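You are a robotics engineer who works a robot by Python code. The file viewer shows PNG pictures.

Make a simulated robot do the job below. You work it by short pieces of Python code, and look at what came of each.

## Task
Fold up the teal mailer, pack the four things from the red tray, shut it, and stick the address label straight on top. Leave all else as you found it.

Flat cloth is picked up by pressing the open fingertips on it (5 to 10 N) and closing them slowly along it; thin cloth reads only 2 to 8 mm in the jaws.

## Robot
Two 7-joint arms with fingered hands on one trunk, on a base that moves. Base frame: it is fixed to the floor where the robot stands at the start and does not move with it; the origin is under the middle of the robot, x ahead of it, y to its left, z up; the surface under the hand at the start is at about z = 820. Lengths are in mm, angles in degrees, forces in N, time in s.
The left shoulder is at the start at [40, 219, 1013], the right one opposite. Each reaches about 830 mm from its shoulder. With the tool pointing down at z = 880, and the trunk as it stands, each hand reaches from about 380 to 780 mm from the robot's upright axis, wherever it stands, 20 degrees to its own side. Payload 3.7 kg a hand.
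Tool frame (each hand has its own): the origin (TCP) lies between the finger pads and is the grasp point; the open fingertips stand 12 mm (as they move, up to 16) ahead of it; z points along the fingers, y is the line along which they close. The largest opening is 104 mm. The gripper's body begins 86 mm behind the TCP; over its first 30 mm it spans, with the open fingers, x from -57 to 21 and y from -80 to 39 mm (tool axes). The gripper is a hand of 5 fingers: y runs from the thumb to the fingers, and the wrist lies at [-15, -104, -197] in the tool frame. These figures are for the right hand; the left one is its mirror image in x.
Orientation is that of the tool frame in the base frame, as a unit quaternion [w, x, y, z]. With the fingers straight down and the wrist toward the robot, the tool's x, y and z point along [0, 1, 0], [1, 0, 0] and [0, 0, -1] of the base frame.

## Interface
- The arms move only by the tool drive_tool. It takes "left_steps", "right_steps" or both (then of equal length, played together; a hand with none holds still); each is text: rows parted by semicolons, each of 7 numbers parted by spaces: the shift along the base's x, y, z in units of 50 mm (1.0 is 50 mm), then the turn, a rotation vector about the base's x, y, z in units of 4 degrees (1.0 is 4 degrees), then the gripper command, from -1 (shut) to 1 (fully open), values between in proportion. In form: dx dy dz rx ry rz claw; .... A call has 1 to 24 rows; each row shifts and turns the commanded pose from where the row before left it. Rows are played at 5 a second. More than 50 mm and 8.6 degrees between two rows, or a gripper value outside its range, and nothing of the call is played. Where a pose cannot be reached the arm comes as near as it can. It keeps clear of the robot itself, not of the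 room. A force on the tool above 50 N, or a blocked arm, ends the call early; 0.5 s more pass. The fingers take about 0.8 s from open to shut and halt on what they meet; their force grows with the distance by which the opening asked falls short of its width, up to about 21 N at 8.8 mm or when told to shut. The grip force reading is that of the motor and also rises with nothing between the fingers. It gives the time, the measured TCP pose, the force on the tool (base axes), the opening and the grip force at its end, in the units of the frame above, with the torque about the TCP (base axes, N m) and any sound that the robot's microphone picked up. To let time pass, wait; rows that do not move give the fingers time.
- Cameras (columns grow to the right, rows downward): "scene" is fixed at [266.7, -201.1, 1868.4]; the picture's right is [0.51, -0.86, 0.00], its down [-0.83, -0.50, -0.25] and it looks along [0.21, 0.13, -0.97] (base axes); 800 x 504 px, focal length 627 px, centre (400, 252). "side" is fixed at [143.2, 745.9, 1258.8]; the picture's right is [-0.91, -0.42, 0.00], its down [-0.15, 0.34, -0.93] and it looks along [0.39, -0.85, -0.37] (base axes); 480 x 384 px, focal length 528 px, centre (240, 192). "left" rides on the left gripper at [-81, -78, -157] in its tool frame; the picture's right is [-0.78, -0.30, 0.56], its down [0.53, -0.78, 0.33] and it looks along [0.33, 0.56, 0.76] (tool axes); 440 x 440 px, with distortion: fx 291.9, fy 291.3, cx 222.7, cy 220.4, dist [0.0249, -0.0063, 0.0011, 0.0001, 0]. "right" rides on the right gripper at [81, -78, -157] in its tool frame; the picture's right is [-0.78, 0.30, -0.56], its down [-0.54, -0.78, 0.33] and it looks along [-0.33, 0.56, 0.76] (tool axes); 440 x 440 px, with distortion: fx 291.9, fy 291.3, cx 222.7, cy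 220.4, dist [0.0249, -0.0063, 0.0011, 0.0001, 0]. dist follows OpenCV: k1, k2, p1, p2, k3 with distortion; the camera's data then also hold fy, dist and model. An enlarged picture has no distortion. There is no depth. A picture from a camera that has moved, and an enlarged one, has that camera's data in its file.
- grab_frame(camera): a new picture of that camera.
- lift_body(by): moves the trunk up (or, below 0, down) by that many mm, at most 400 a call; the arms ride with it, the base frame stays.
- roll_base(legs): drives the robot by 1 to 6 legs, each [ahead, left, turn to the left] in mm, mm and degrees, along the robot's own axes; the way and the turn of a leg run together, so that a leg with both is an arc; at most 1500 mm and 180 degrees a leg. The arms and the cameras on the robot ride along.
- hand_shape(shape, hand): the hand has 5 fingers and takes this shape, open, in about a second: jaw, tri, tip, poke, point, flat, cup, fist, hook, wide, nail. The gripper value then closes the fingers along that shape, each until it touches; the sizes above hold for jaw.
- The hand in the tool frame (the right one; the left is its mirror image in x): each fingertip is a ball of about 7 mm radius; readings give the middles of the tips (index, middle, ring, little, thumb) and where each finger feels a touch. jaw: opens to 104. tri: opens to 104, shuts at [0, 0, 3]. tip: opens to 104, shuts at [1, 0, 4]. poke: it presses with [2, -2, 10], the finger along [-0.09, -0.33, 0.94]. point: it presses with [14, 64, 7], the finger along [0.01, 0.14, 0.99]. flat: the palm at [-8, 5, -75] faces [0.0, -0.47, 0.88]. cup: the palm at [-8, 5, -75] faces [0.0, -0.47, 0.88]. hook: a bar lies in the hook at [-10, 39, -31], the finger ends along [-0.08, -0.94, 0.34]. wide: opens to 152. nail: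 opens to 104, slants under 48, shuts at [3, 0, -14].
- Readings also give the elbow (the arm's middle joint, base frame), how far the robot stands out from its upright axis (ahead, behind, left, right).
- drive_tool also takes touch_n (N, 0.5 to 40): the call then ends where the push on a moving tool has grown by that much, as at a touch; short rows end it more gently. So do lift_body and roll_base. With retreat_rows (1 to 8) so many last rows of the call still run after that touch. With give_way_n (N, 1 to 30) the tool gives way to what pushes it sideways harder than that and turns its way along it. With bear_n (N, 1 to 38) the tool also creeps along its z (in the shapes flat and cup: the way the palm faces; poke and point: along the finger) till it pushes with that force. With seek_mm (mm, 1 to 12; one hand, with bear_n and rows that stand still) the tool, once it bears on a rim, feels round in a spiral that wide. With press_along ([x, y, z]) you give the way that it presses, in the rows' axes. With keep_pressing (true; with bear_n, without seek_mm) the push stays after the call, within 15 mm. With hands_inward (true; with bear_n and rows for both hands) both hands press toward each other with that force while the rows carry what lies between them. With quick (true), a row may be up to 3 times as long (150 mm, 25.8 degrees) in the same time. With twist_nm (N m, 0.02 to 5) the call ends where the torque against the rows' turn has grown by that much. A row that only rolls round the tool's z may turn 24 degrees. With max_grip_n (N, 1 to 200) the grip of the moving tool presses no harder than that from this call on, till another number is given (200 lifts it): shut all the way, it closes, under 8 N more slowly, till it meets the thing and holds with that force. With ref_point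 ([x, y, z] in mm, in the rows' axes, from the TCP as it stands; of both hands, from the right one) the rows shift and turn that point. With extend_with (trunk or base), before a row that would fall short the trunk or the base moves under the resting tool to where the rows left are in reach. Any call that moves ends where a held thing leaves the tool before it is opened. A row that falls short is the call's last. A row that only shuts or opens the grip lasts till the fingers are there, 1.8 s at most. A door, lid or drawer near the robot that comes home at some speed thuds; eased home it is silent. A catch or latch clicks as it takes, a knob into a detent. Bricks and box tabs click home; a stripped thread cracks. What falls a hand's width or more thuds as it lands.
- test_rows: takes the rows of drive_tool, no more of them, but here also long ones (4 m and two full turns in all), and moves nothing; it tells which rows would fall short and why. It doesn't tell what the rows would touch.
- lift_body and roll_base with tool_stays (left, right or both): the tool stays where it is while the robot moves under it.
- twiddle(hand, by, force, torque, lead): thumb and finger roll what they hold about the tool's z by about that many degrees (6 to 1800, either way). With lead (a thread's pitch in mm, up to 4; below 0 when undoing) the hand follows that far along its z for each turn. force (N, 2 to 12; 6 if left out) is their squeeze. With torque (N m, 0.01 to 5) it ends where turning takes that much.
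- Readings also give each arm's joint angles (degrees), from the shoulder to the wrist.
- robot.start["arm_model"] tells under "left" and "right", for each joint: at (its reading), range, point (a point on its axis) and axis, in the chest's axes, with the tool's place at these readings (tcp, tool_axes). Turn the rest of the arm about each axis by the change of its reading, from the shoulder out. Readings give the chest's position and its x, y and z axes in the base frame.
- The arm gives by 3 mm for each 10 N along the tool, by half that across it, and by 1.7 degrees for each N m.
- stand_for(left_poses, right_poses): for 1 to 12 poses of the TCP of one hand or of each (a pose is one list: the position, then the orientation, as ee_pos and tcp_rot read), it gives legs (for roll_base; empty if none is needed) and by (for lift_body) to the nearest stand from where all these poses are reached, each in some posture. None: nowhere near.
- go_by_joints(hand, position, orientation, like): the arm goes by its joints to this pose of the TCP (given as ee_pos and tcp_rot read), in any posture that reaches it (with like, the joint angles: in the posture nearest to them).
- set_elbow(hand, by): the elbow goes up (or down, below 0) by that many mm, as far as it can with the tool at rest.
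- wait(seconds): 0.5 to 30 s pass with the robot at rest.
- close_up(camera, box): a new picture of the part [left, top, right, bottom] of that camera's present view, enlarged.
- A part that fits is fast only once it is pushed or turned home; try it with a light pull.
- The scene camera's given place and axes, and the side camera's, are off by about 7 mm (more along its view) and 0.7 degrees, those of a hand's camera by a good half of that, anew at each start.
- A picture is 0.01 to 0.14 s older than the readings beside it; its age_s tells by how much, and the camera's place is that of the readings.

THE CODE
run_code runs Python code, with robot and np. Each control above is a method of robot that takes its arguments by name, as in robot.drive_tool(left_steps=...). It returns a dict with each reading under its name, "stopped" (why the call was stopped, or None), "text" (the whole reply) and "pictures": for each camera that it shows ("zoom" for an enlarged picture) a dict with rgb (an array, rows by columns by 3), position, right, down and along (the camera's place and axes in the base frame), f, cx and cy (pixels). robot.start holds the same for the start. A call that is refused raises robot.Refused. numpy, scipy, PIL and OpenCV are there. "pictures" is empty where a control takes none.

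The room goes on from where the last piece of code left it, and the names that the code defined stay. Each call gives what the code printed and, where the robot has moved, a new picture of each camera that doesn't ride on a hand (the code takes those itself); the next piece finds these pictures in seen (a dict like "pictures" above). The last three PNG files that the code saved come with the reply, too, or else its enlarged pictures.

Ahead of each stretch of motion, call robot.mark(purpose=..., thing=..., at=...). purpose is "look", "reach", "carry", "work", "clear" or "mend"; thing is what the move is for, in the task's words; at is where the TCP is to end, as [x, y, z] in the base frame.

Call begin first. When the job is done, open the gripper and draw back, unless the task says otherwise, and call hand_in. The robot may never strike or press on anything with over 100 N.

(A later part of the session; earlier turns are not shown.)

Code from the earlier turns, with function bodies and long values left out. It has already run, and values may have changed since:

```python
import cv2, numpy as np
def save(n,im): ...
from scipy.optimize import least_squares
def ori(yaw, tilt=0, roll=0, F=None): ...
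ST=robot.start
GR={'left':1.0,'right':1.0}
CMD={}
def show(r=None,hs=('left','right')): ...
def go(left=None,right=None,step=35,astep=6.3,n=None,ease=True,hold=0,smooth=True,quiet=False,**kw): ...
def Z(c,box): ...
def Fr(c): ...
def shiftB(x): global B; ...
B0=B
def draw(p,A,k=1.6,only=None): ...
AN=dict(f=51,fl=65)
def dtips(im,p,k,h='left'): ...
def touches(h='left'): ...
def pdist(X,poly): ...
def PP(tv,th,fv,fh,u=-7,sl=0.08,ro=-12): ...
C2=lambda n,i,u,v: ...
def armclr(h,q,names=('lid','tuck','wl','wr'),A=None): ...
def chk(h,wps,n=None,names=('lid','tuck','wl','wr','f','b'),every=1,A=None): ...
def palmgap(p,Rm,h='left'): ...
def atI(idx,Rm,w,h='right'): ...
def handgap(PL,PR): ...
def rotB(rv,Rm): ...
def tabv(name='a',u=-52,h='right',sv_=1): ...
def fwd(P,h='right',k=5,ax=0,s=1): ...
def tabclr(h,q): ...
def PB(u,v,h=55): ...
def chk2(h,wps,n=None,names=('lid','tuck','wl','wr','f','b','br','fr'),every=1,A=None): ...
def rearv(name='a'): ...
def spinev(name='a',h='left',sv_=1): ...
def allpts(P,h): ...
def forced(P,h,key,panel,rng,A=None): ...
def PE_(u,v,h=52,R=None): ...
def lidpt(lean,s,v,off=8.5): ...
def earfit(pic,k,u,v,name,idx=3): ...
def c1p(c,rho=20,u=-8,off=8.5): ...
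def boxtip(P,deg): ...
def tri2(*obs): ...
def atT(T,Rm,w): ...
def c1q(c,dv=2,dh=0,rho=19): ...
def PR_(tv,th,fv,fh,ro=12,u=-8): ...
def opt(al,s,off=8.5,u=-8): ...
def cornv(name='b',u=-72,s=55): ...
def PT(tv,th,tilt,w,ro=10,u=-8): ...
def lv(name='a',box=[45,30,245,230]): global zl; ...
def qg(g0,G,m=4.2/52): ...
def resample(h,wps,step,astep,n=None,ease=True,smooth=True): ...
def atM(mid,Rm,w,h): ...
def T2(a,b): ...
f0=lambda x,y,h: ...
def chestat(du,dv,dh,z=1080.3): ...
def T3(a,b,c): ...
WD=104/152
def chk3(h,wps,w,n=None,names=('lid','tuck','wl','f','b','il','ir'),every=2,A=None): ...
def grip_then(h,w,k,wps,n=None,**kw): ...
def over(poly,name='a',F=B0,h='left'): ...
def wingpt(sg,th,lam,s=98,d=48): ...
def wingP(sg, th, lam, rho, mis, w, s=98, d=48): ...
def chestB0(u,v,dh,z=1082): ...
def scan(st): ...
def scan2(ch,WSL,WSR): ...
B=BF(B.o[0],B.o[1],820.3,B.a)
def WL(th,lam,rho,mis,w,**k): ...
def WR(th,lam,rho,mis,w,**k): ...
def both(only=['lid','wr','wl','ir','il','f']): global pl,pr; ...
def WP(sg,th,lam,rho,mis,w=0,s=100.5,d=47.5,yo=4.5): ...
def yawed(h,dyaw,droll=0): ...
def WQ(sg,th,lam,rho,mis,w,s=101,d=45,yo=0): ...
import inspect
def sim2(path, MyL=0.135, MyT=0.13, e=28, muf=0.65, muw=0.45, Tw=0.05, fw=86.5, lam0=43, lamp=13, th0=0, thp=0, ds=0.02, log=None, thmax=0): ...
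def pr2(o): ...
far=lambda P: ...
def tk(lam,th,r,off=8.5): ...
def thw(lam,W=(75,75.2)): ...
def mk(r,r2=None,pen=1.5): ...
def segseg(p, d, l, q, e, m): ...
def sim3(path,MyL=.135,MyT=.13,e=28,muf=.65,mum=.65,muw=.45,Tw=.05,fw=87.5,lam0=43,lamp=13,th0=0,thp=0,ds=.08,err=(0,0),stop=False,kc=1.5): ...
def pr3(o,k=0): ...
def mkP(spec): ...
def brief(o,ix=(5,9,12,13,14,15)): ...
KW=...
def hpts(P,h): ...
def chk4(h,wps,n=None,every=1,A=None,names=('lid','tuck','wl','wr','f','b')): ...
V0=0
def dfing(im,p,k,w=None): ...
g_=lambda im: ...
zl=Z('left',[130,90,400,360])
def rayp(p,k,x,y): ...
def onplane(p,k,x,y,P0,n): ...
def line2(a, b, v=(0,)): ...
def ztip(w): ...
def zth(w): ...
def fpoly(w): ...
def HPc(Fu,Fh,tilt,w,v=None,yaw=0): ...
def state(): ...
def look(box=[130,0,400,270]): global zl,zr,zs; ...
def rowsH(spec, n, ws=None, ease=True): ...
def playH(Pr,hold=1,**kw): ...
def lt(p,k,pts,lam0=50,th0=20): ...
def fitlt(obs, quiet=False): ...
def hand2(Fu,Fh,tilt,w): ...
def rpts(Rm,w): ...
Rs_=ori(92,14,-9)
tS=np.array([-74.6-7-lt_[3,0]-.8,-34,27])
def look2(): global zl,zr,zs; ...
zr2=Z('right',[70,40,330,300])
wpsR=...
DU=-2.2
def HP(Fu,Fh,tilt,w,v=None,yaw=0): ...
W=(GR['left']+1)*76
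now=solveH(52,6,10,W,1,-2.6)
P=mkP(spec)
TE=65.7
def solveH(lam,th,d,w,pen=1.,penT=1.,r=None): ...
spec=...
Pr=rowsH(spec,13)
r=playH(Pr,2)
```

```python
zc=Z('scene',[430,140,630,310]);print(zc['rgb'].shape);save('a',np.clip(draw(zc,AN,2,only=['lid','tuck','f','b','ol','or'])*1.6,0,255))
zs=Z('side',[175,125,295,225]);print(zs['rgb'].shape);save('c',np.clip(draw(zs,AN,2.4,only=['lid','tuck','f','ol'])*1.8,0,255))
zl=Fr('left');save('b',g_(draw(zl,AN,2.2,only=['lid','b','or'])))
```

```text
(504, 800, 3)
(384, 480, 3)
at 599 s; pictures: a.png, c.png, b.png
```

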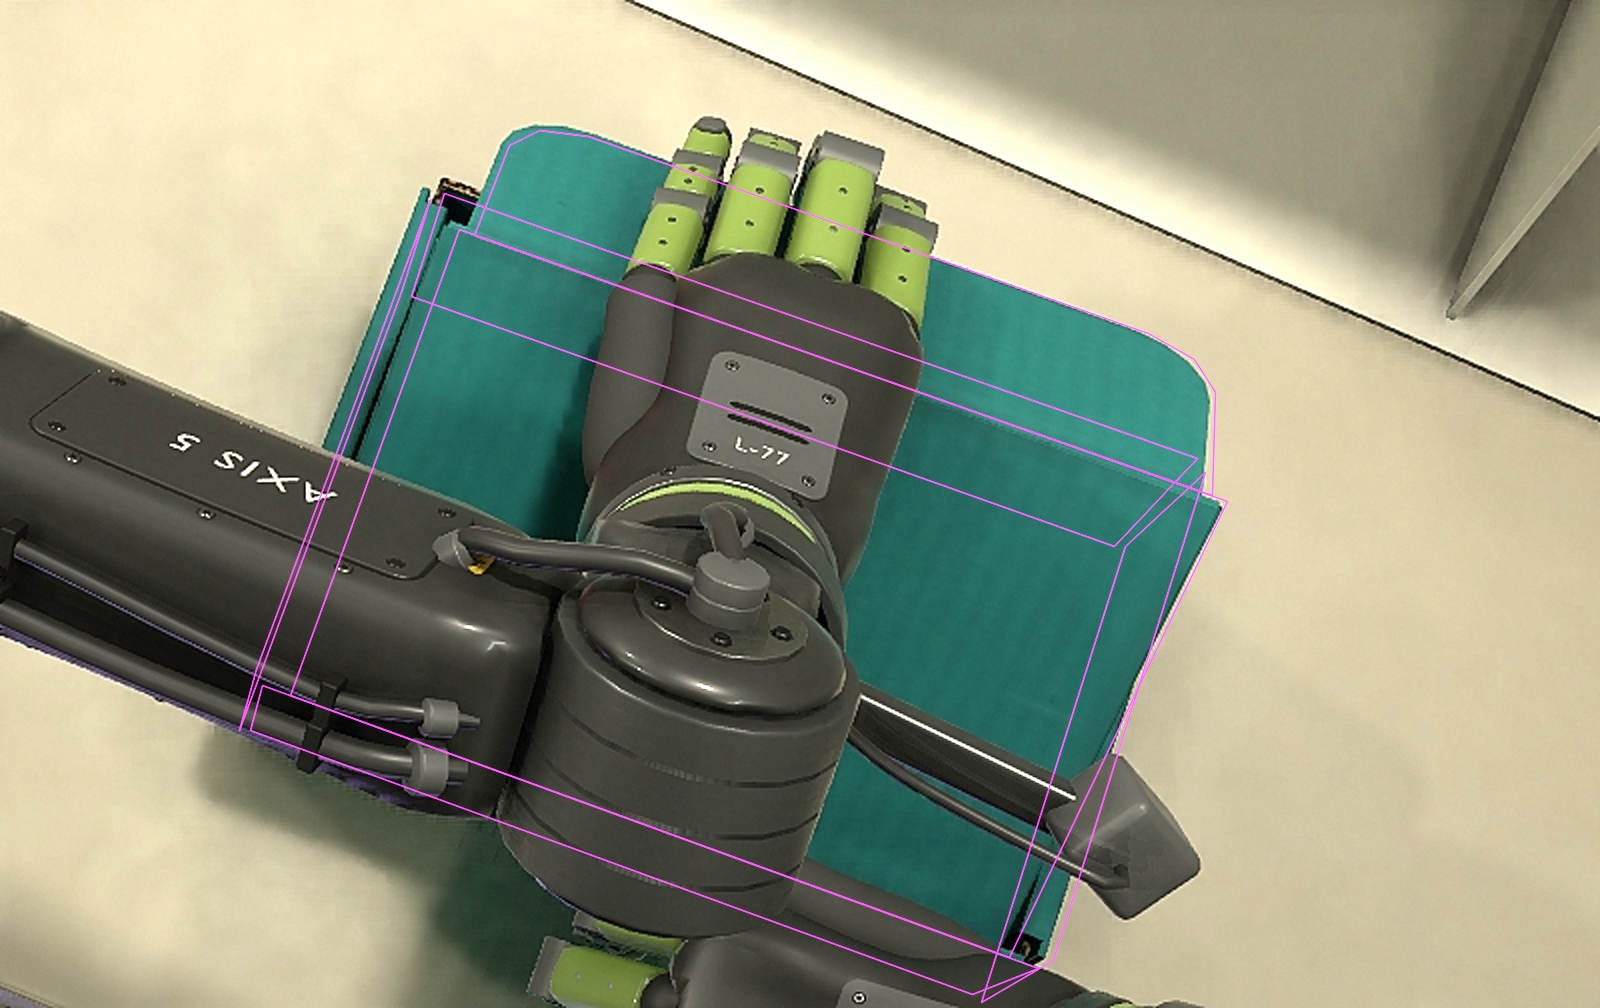

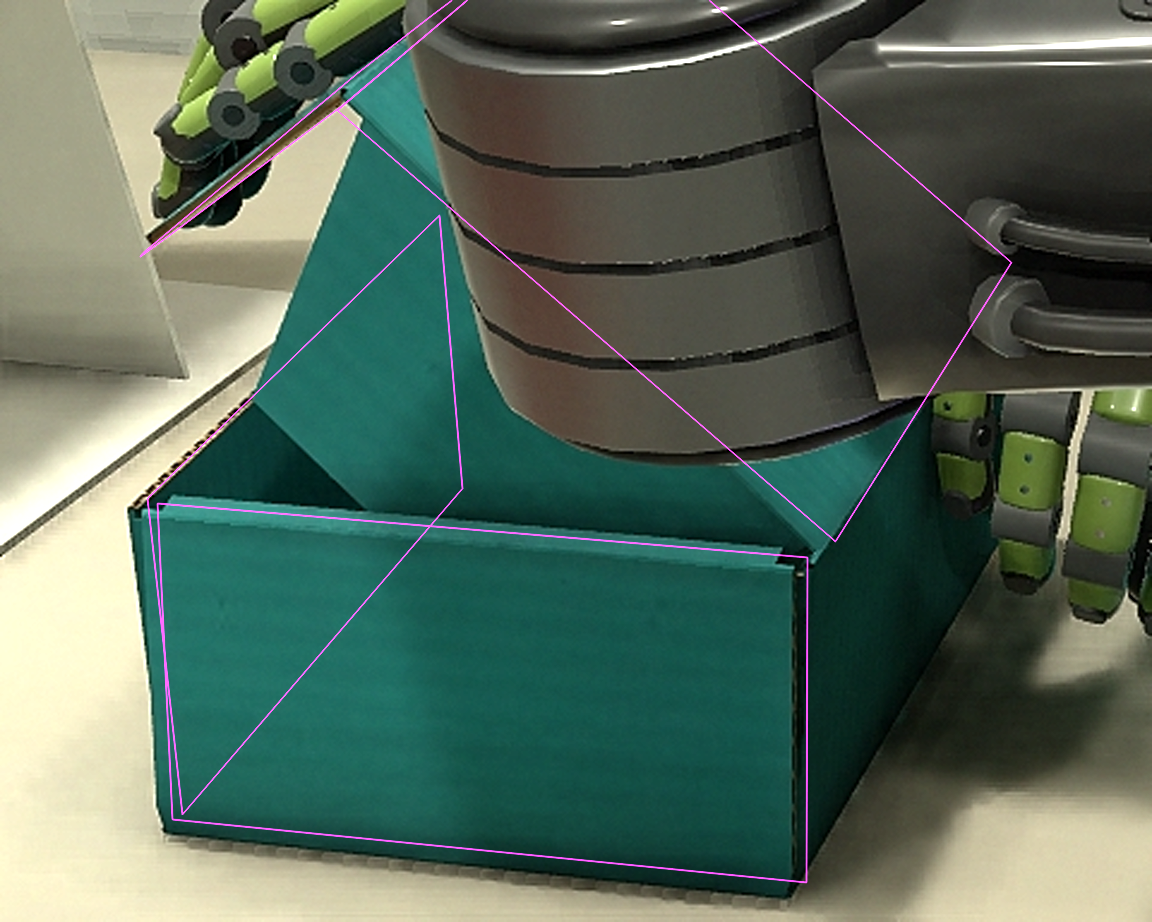

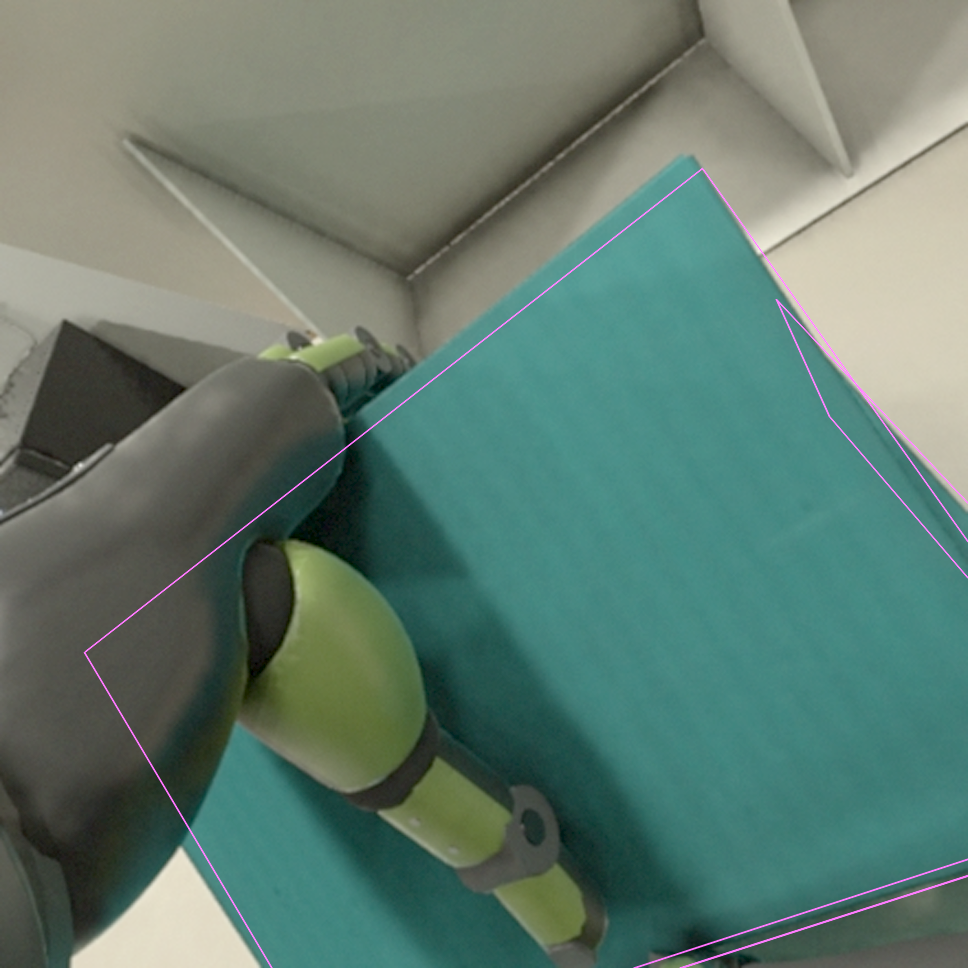

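```python
shiftB([1.8,1.5,-0.4]);DU=-1.5;AN.update(b=86.8,lid=49+3.2,tuck=80);state()
src=inspect.getsource(sim3).replace('T=67.5','T=65.7');exec(src)
now=solveH(49,80,10,W,2,-1.3);print(now,B.l(HPc(*now[0])[0]),B.l(CMD['left'][0]))
def free(lam,th,r,tilt,pen): q=tk(lam,th,r,8.5-pen);return (q[0],q[1],tilt,W)
spec=[(49,80,10,W,2,-1.3),(49,66,10,W,1,1.5),(49,52,10,W,-1,2.2),(49,50,6,W,-4,2.2),(49,50,-8,W,-5,2.2),(49,50,0,W,-5,2.8,64),(49,51,0,W,-4,3.8,52),(49,52,0,W,-1,4.5,45)]
P1=mkP(spec)
P2=[free(50,62,45,10,1.2),free(52,76,45,0,2.8),free(55,90,45,-12,3),free(58,103,45,-22,3),free(63,103,45,-24,3),free(69,101,45,-25,3)]
P=P1+P2
S0=dict(lam0=49,lamp=25,th0=80,thp=52,kc=1.0,stop=True,fw=86)
pr3(sim3(P,**S0))
for kw in KW[:-2]: print(kw,brief(sim3(P,**{**S0,**kw}),(3,6,8,10,12)))
```

```text
ball [ 91.    3.5 118.3] thumb [-63.4  -1.1 100.7] tilt 6.9 w 143.8 tool tips [[77.4, -10.0], [78.1, -9.3], [-77.7, -10.7]]
touch 0 [ 82.1  -6.9 128.1]
touch 3 [ 30.1  47.9 171.2]
((np.float64(92.41360393490801), np.float64(121.00042239023779), np.float64(8.20549121964829), np.float64(143.0)), 23) [ 15.    0.4 101.4] [15.8 -1.  99.9]
[23, 35, 47, 50, 47, 41, 30, 22]
[102.0, 136.0, 11.0, 143.0] lam 49 th 66 X -0.5 F 1.2 -1.0 tip 91 141 {'Dt': (0.9, 66, 10), 'Tl': (1.7, 35, 0)}
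[109.0, 153.0, 15.0, 143.0] lam 49 th 53 X 0.8 F 2.0 -0.6 tip 96 155 {'Tl': (1.7, 46, 0)}
[110.0, 160.0, 17.0, 143.0] lam 49 th 53 X 0.9 F 1.9 -0.6 tip 96 156 {'Tl': (1.7, 49, 0)}
[102.0, 173.0, 23.0, 143.0] lam 49 th 53 X 0.9 F 0.3 -2.0 tip 96 156 {'Tl': (1.7, 46, 0)}
[97.0, 172.0, 24.0, 143.0] lam 49 th 52 X 0.9 F 0.4 -2.6 tip 96 156 {'Tl': (2.2, 40, 0)}
[85.0, 172.0, 28.0, 143.0] lam 49 th 52 X 0.9 F 0.5 -3.8 tip 96 156 {'Tl': (3.2, 29, 0)}
[77.0, 170.0, 29.0, 143.0] lam 49 th 53 X 0.9 F 0.7 -4.6 tip 96 156 {'Tl': (3.9, 21, 0)}
[78.0, 157.0, 10.0, 143.0] lam 49 th 64 X 0.9 F -0.6 -1.1 tip 92 143 {'Dt': (1.3, 46, 0)}
[75.0, 140.0, 0.0, 143.0] lam 52 th 77 X 0.9 F -2.0 -2.1 tip 87 123 {'Dt': (2.9, 45, 0)}
[71.0, 124.0, -12.0, 143.0] lam 55 th 91 X 0.9 F -2.4 -2.1 tip 77 104 {'Dt': (3.2, 45, 0)}
[64.0, 111.0, -22.0, 143.0] lam 58 th 102 X -0.3 F -2.6 -2.0 tip 67 89 {'Dt': (3.1, 45, 0)}
[67.0, 98.0, -24.0, 143.0] lam 63 th 102 X -1.0 F -2.5 -1.8 tip 68 77 {'Dt': (2.8, 45, 0)}
[70.0, 84.0, -25.0, 143.0] lam 69 th 100 X -1.0 F -2.4 -1.5 tip 69 62 {'Dt': (2.7, 44, 0)}
[-3.5, 2.1, -4.6]
{'err': (2, 0)} 49/53 x2.9 | 49/53 x2.9 | 52/77 x2.9 | 58/102 x1.7 | 69/99 x0.0 tip 70 62 [-2.6, 2.2, -4.6]
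{'err': (-2, 0)} 49/53 x-1.0 | 49/53 x-1.0 | 52/77 x-1.0 | 58/104 x-1.0 | 69/103 x-1.0 tip 66 62 [-5.0, 1.9, -5.3]
{'err': (0, 2)} 49/53 x0.0 | 49/53 x0.0 | 50/77 x0.0 | 56/103 x0.0 | 68/101 x-0.5 tip 68 66 [-2.5, 1.2, -3.6]
{'err': (0, -2)} 49/53 x3.3 | 49/54 x3.3 | 52/79 x3.3 | 60/102 x-1.0 | 71/99 x-1.0 tip 69 58 [-5.5, 2.3, -6.5]
{'muf': 0.45, 'mum': 0.3} 49/53 x0.0 | 49/53 x0.0 | 52/77 x0.0 | 58/103 x-0.4 | 69/100 x-1.0 tip 69 63 [-3.5, 2.1, -4.7]
{'muf': 0.9} 49/53 x1.7 | 49/53 x1.7 | 52/77 x1.7 | 58/102 x-0.7 | 70/100 x-1.0 tip 69 61 [-3.5, 2.0, -4.7]
{'MyT': 0.18, 'MyL': 0.19} 48/52 x2.0 | 48/55 x2.0 | 51/78 x2.0 | 58/100 x-1.0 | 69/99 x-1.0 tip 70 63 [-3.6, 2.2, -4.7]
{'MyT': 0.09, 'MyL': 0.095} 49/53 x0.4 | 49/53 x0.4 | 52/78 x0.4 | 58/104 x0.4 | 69/103 x0.4 tip 66 62 [-3.3, 2.0, -4.9]
{'Tw': 0.1} 49/53 x0.9 | 49/53 x0.9 | 52/77 x0.9 | 58/104 x0.9 | 69/102 x0.7 tip 67 62 [-3.5, 2.1, -4.6]
{'Tw': 0.01} 49/53 x0.8 | 49/53 x0.8 | 51/78 x0.8 | 58/102 x-1.0 | 69/100 x-1.0 tip 69 63 [-3.5, 2.0, -4.8]
{'kc': 3} 49/53 x2.9 | 49/53 x2.9 | 52/81 x2.9 | 59/104 x-1.0 | 70/102 x-1.0 tip 67 59 [-6.6, 2.3, -8.8]
at 599 s; pictures: none, as the robot has not moved
```

```python
OFFL=np.array([-0.3,1.0,-1.7])
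Pr=rowsH([(49,80,10,W,2,-1.3),(49,66,10,W,1,1.5),(49,52,10,W,-1,2.2),(49,49,7,W,-4,2.2)],7)
robot.mark(purpose='reach',thing="the face of the mailer's tuck flap",at=HPc(*Pr[-1])[0].tolist())
r=playH(Pr,2);state();show(r,['right'])
AN.update(tuck=52)
def look3():
    global zc,zl,zs
    zc=Z('scene',[430,140,630,310]);save('a',np.clip(dtips(draw(zc,AN,1.5,only=['lid','tuck','f','ol','or']),zc,1.5)*1.6,0,255))
    zl=Z('left',[60,40,440,420]);save('b',dtips(g_(draw(zl,AN,2.2,only=['lid','tuck'])),zl,2.2))
    zs=Z('side',[170,100,320,220]);save('c',np.clip(dtips(draw(zs,AN,2.4,only=['lid','tuck','f']),zs,2.4)*1.7,0,255))
look3()
```

```text
t 600.9 stopped None {'left_mean force': [0.25, -0.3, 0.77], 'left_touch': [[-6.9, 68.7, -21.0], None, None, None, [0.1, -75.9, -4.9]], 'right_mean force': [-1.44, 0.04, -0.34], 'right_touch': [None, None, None, [-57.2, 27.3, -28.8], None]}
  left tcp [ 35.9  -1.1 127.6] err [-1.3 -0.1 -1.4] F [-0.6 -0.7  1.8] w 141.7 gf 0.1 elbow [-104.  306.  245.] q [  86.    2.  -81.   96.   32. -101.   87.]
    tips [[107.2, -6.7, 159.2], [108.1, 9.8, 158.8], [108.7, 26.6, 161.7], [97.7, 44.2, 181.4], [-43.5, -1.2, 115.6]]
ball [107.6   1.6 159. ] thumb [-43.5  -1.2 115.6] tilt 16.6 w 141.7 tool tips [[77.4, -10.0], [78.1, -9.3], [-79.5, -11.1]]
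touch 0 [ 95.7  -8.  167.3]
touch 4 [-38.3  -1.  110.7]
t 600.9 stopped None {'left_mean force': [0.25, -0.3, 0.77], 'left_touch': [[-6.9, 68.7, -21.0], None, None, None, [0.1, -75.9, -4.9]], 'right_mean force': [-1.44, 0.04, -0.34], 'right_touch': [None, None, None, [-57.2, 27.3, -28.8], None]}
  right tcp [-123.8  -35.6   27.4] err [-0.7  0.8 -0.6] F [-0.9  0.7 -0.2] w 26.5 gf 0.0 elbow [-343. -384.  169.] q [ 49.  63. -56. 120. 108. -57. -58.]
    tips [[-130.3, -15.2, 27.2], [-113.6, -14.5, 29.6], [-97.4, -14.9, 35.4], [-81.2, -16.4, 50.9], [-121.5, -55.5, 19.9]]
at 601 s; pictures: scene, side, a.png, b.png, c.png
```

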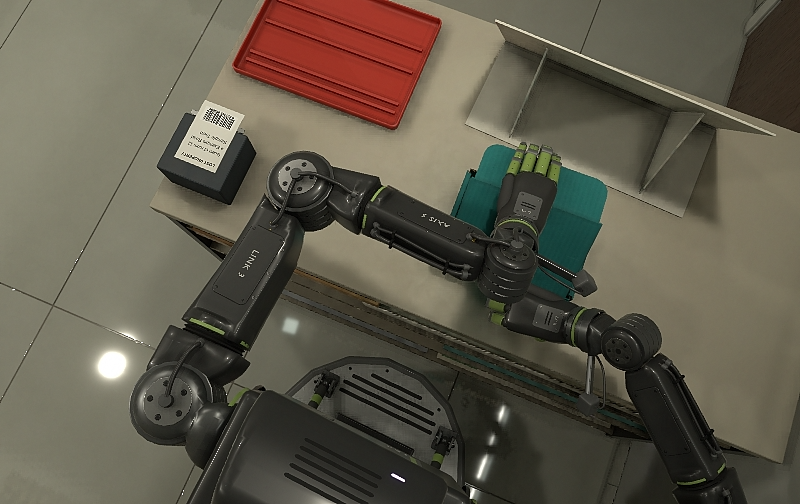

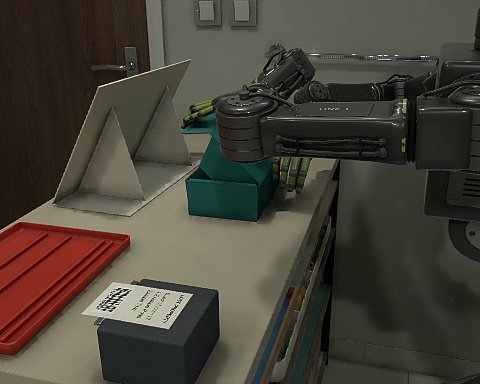

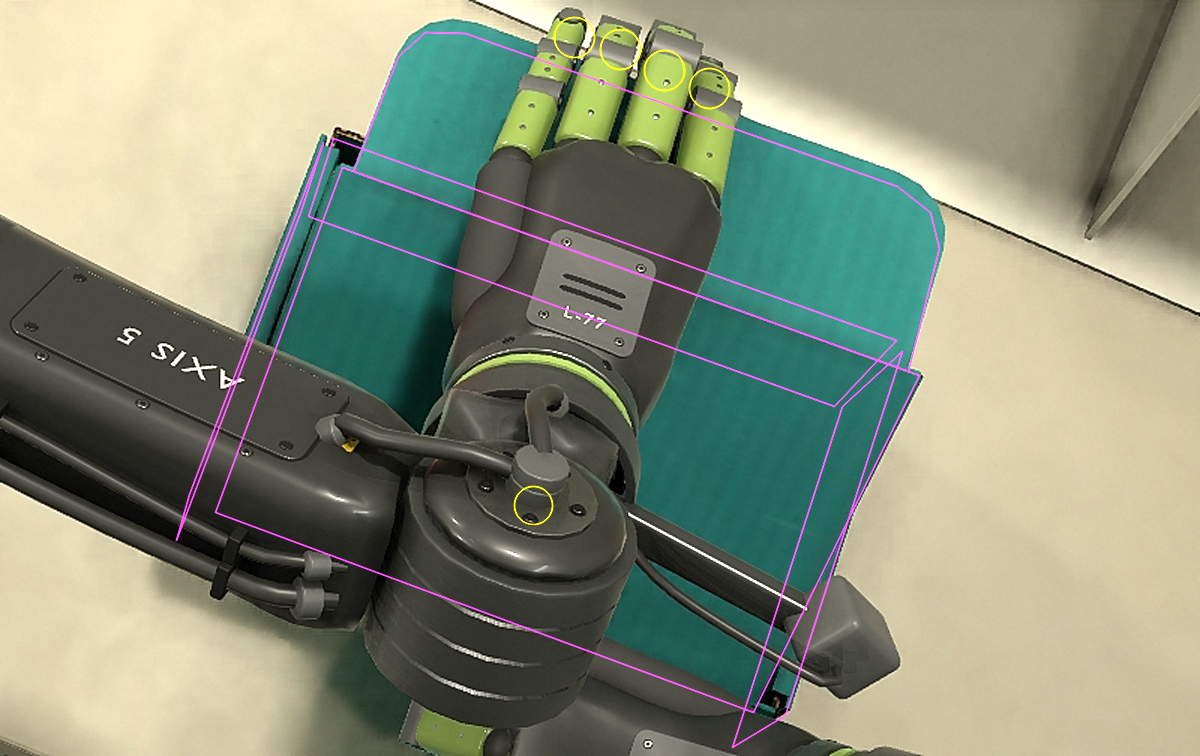

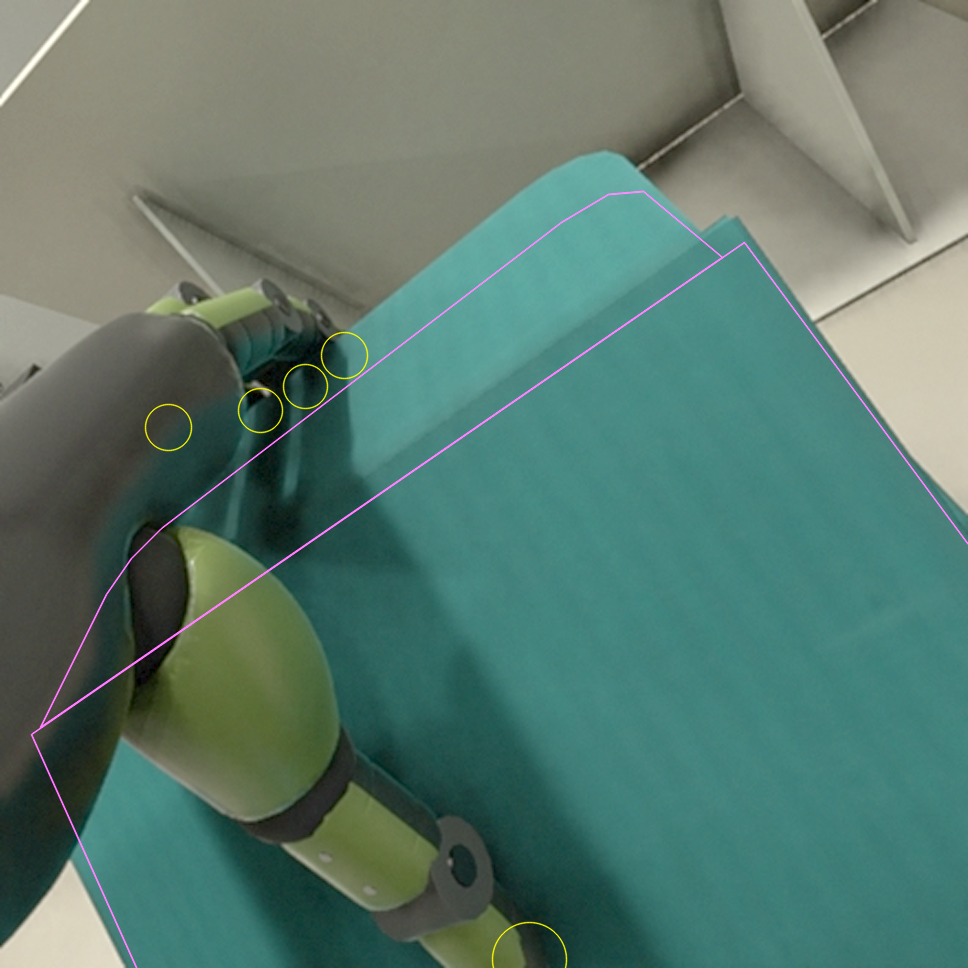

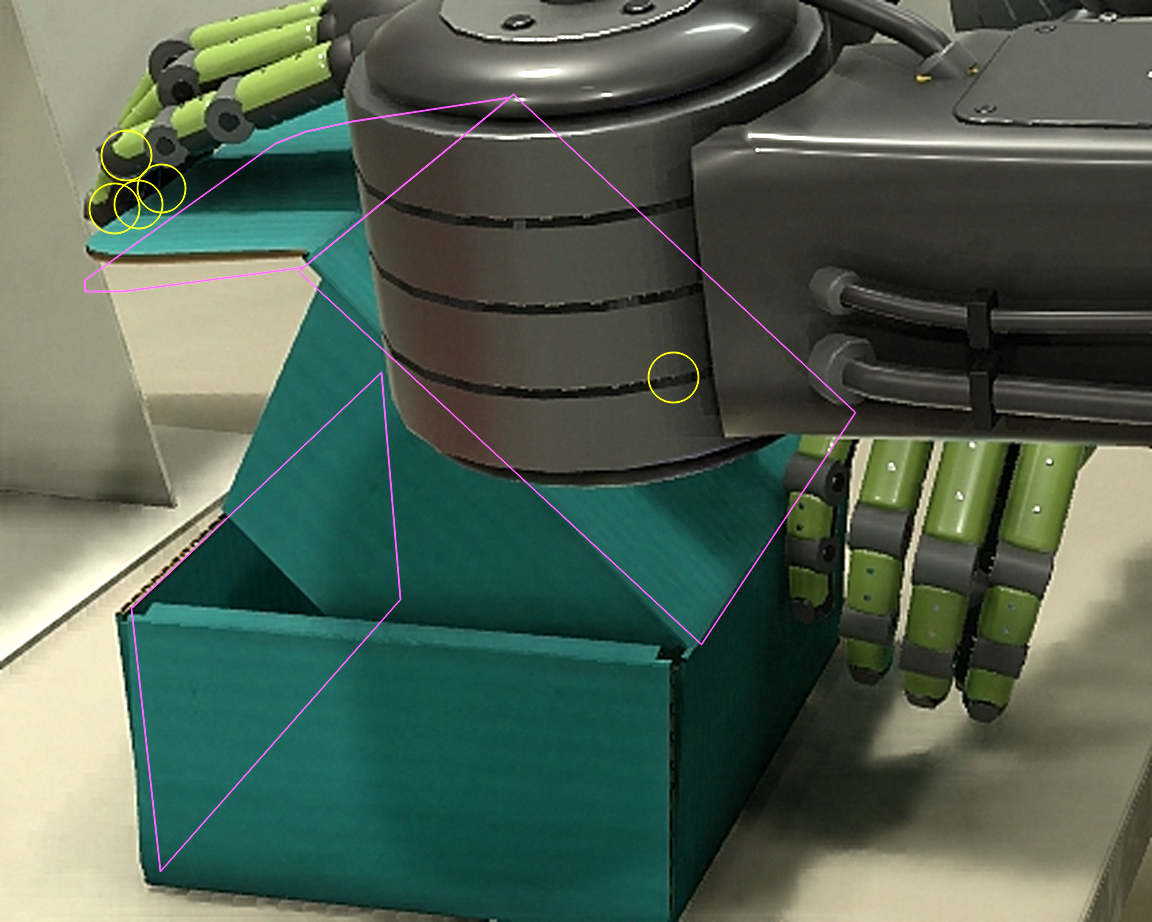

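```python
def ballT(Fu,Fh,lam,penT,w=None):
    w=w or W;Hh=np.array([-74.3,77.1]);nl=np.array([-np.cos(np.radians(lam)),np.sin(np.radians(lam))])
    t=least_squares(lambda x:(hand2(Fu,Fh,x[0],w)[4]-Hh)@nl-(8.5-penT),[20]).x[0]
    return (Fu,Fh,t,w),round(float((hand2(Fu,Fh,t,w)[4]-Hh)@[nl[1],-nl[0]]))
DU=-0.5
print(ballT(107.6-DU,159,47.5,1.0))
L=[ballT(u,h,48.5,pT) for u,h,pT in((109.5,163,1.6),(109.5,170,1.6),(108.5,177,1.6),(105.5,183,1.7),(101,186,1.8))];print(L)
Pr=[x[0] for x in L]
robot.mark(purpose='reach',thing="the face of the mailer's tuck flap",at=HPc(*Pr[-1])[0].tolist())
r=playH(Pr,1);state();show(r,['right'])
AN.update(lid=47+3.2,tuck=45)
look3()
```

```text
((108.1, 159, np.float64(16.29090630871775), np.float64(143.0)), 49)
[((109.5, 163, np.float64(17.701875437086585), np.float64(143.0)), 51), ((109.5, 170, np.float64(19.775091148336305), np.float64(143.0)), 53), ((108.5, 177, np.float64(22.074659256438437), np.float64(143.0)), 55), ((105.5, 183, np.float64(24.599289166456412), np.float64(143.0)), 54), ((101, 186, np.float64(26.61808662910119), np.float64(143.0)), 51)]
t 602.5 stopped None {'left_touch': [[-6.9, 71.2, -18.8], None, None, None, [0.4, -78.4, -6.3]], 'right_touch': [None, None, None, [-57.4, 25.4, -28.4], None]}
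  left tcp [ 33.6  -0.5 144.2] err [-1.2  0.5  1.3] F [ 0.5 -0.4  3.3] w 143.5 gf 0.0 elbow [-100.  308.  248.] q [  87.    2.  -85.  101.   24. -104.   91.]
    tips [[100.0, -6.5, 189.2], [99.5, 10.4, 187.2], [99.6, 27.2, 190.1], [85.5, 44.8, 207.6], [-42.5, -0.6, 118.9]]
ball [ 99.7   1.9 188.2] thumb [-42.5  -0.6 118.9] tilt 26.3 w 143.5 tool tips [[79.4, -10.9], [78.1, -9.3], [-79.5, -11.1]]
touch 0 [ 89.1  -7.4 192.6]
touch 4 [-39.4  -0.1 115.1]
t 602.5 stopped None {'left_touch': [[-6.9, 71.2, -18.8], None, None, None, [0.4, -78.4, -6.3]], 'right_touch': [None, None, None, [-57.4, 25.4, -28.4], None]}
  right tcp [-123.6  -35.6   27.4] err [-0.5  0.7 -0.6] F [-1.5 -0.4  0.2] w 26.5 gf 0.0 elbow [-343. -384.  169.] q [ 49.  63. -56. 120. 108. -57. -58.]
    tips [[-130.2, -15.3, 27.3], [-113.4, -14.6, 29.6], [-97.2, -15.0, 35.5], [-80.1, -17.1, 51.4], [-121.3, -55.5, 19.8]]
at 602 s; pictures: scene, side, a.png, b.png, c.png
```

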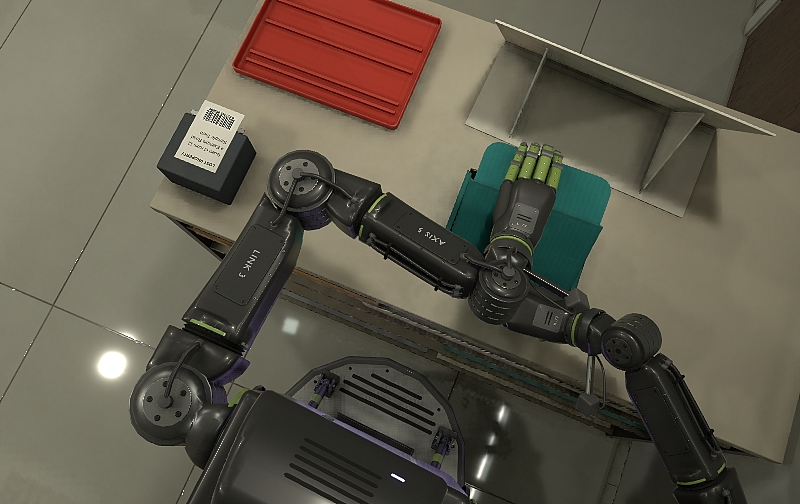

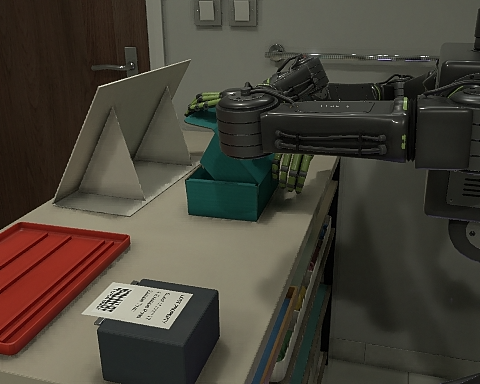

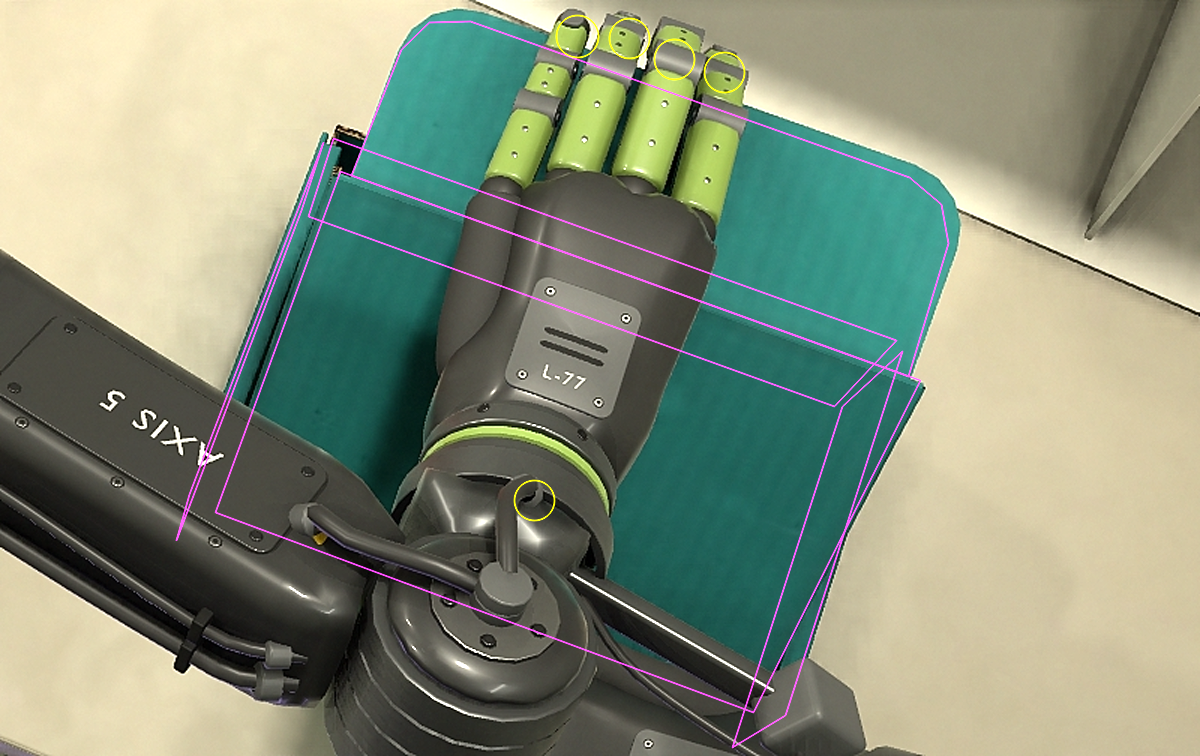

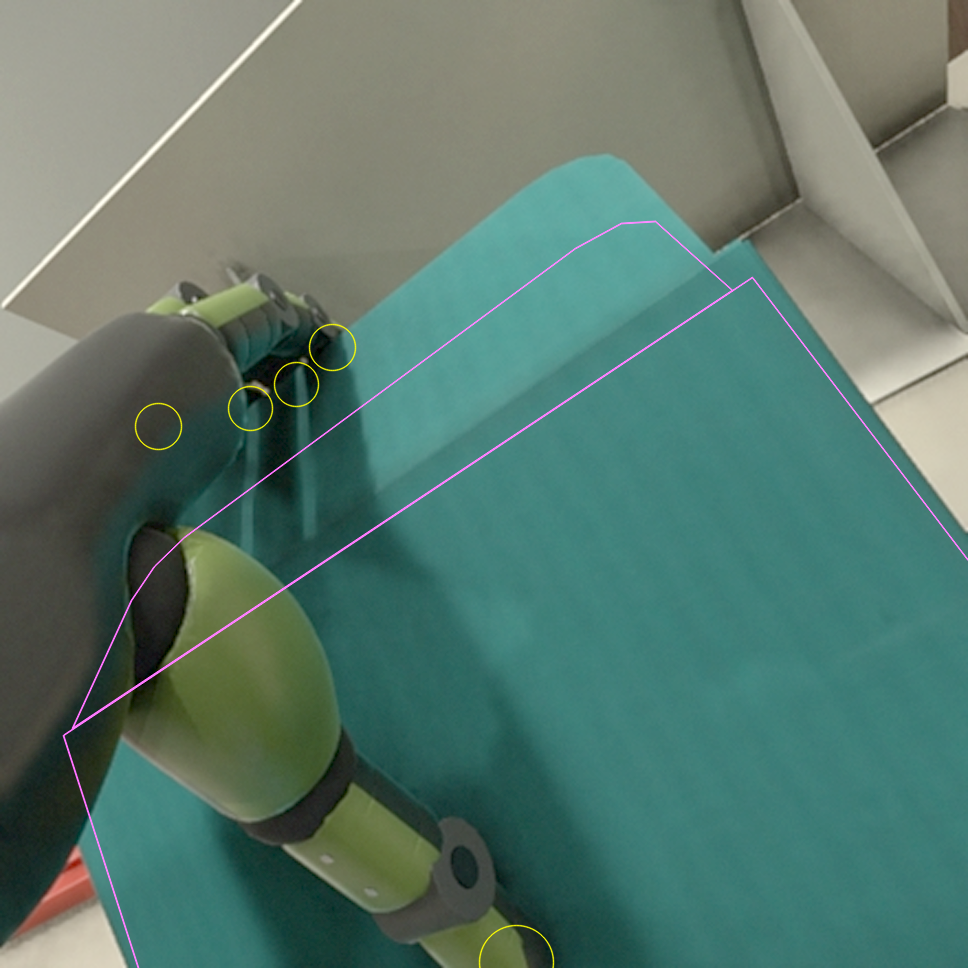

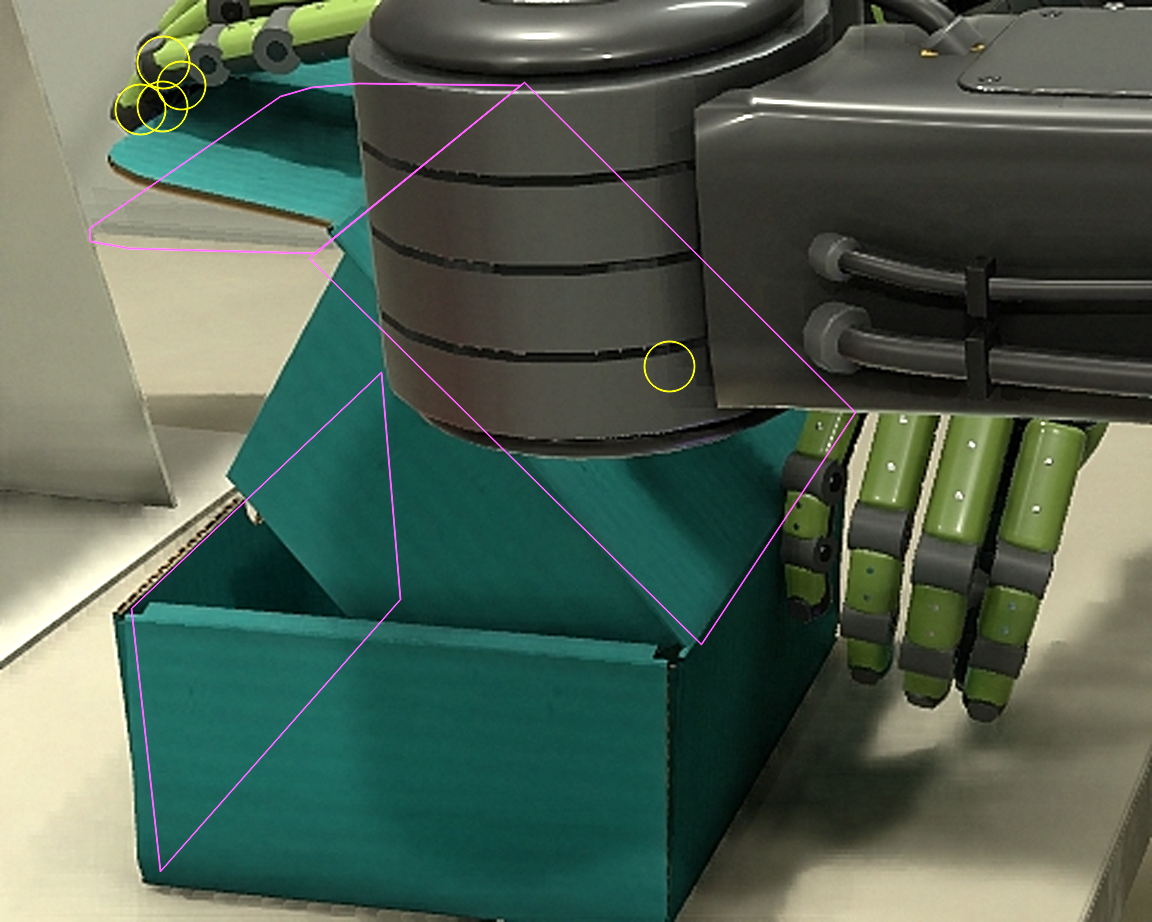

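```python
def thumbAt(T,tilt,w):
    Q=hand2(0,0,tilt,w);return (T[0]-Q[4][0],T[1]-Q[4][1],tilt,w)
# present commanded thumb point (plan frame)
Tc=hand2(*Pr[-1])[4];print(Tc,Pr[-1])
Pr=[thumbAt(Tc,26.4,152),thumbAt(Tc,26.6,152),thumbAt(Tc,28,152),thumbAt(Tc,30.5,152),thumbAt(Tc,32,152)];print(np.round(Pr,1).tolist())
robot.mark(purpose='reach',thing="the face of the mailer's tuck flap",at=HPc(*Pr[-1])[0].tolist())
r=playH(Pr,1);state();show(r,['right'])
AN.update(lid=43+3.2,tuck=43)
look3()
```

```text
[-40.2 116.2] (101, 186, np.float64(26.61808662910119), np.float64(143.0))
[[109.2, 189.8, 26.4, 152.0], [108.9, 190.3, 26.6, 152.0], [107.0, 193.9, 28.0, 152.0], [103.5, 200.3, 30.5, 152.0], [101.3, 204.0, 32.0, 152.0]]
t 603.9 stopped None {'left_touch': [None, None, None, None, [-0.1, -82.7, -8.5]], 'right_touch': [None, None, None, [-59.0, 26.7, -28.6], None]}
  left tcp [ 37.   -2.5 148.4] err [-1.2 -1.5 -0.4] F [-0.9  0.6  2. ] w 151.8 gf 0.0 elbow [-103.  305.  247.] q [  87.    2.  -88.  103.   19. -104.   93.]
    tips [[98.9, -8.4, 204.7], [100.7, 9.0, 203.4], [97.8, 25.4, 207.3], [82.2, 42.4, 219.8], [-42.7, -2.6, 116.5]]
ball [ 99.8   0.3 204. ] thumb [-42.7  -2.6 116.5] tilt 31.9 w 151.8 tool tips [[82.3, -15.1], [83.2, -13.1], [-84.5, -14.9]]
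touch 4 [-37.8  -2.7 112. ]
t 603.9 stopped None {'left_touch': [None, None, None, None, [-0.1, -82.7, -8.5]], 'right_touch': [None, None, None, [-59.0, 26.7, -28.6], None]}
  right tcp [-123.7  -35.7   27.4] err [-0.6  0.7 -0.6] F [-0.5 -0.3 -0.1] w 26.5 gf 0.0 elbow [-343. -384.  169.] q [ 49.  63. -56. 120. 108. -57. -58.]
    tips [[-130.3, -15.4, 27.3], [-113.5, -14.6, 29.6], [-97.3, -15.0, 35.4], [-79.6, -17.5, 52.1], [-121.5, -55.6, 19.8]]
at 604 s; pictures: scene, side, a.png, b.png, c.png
```

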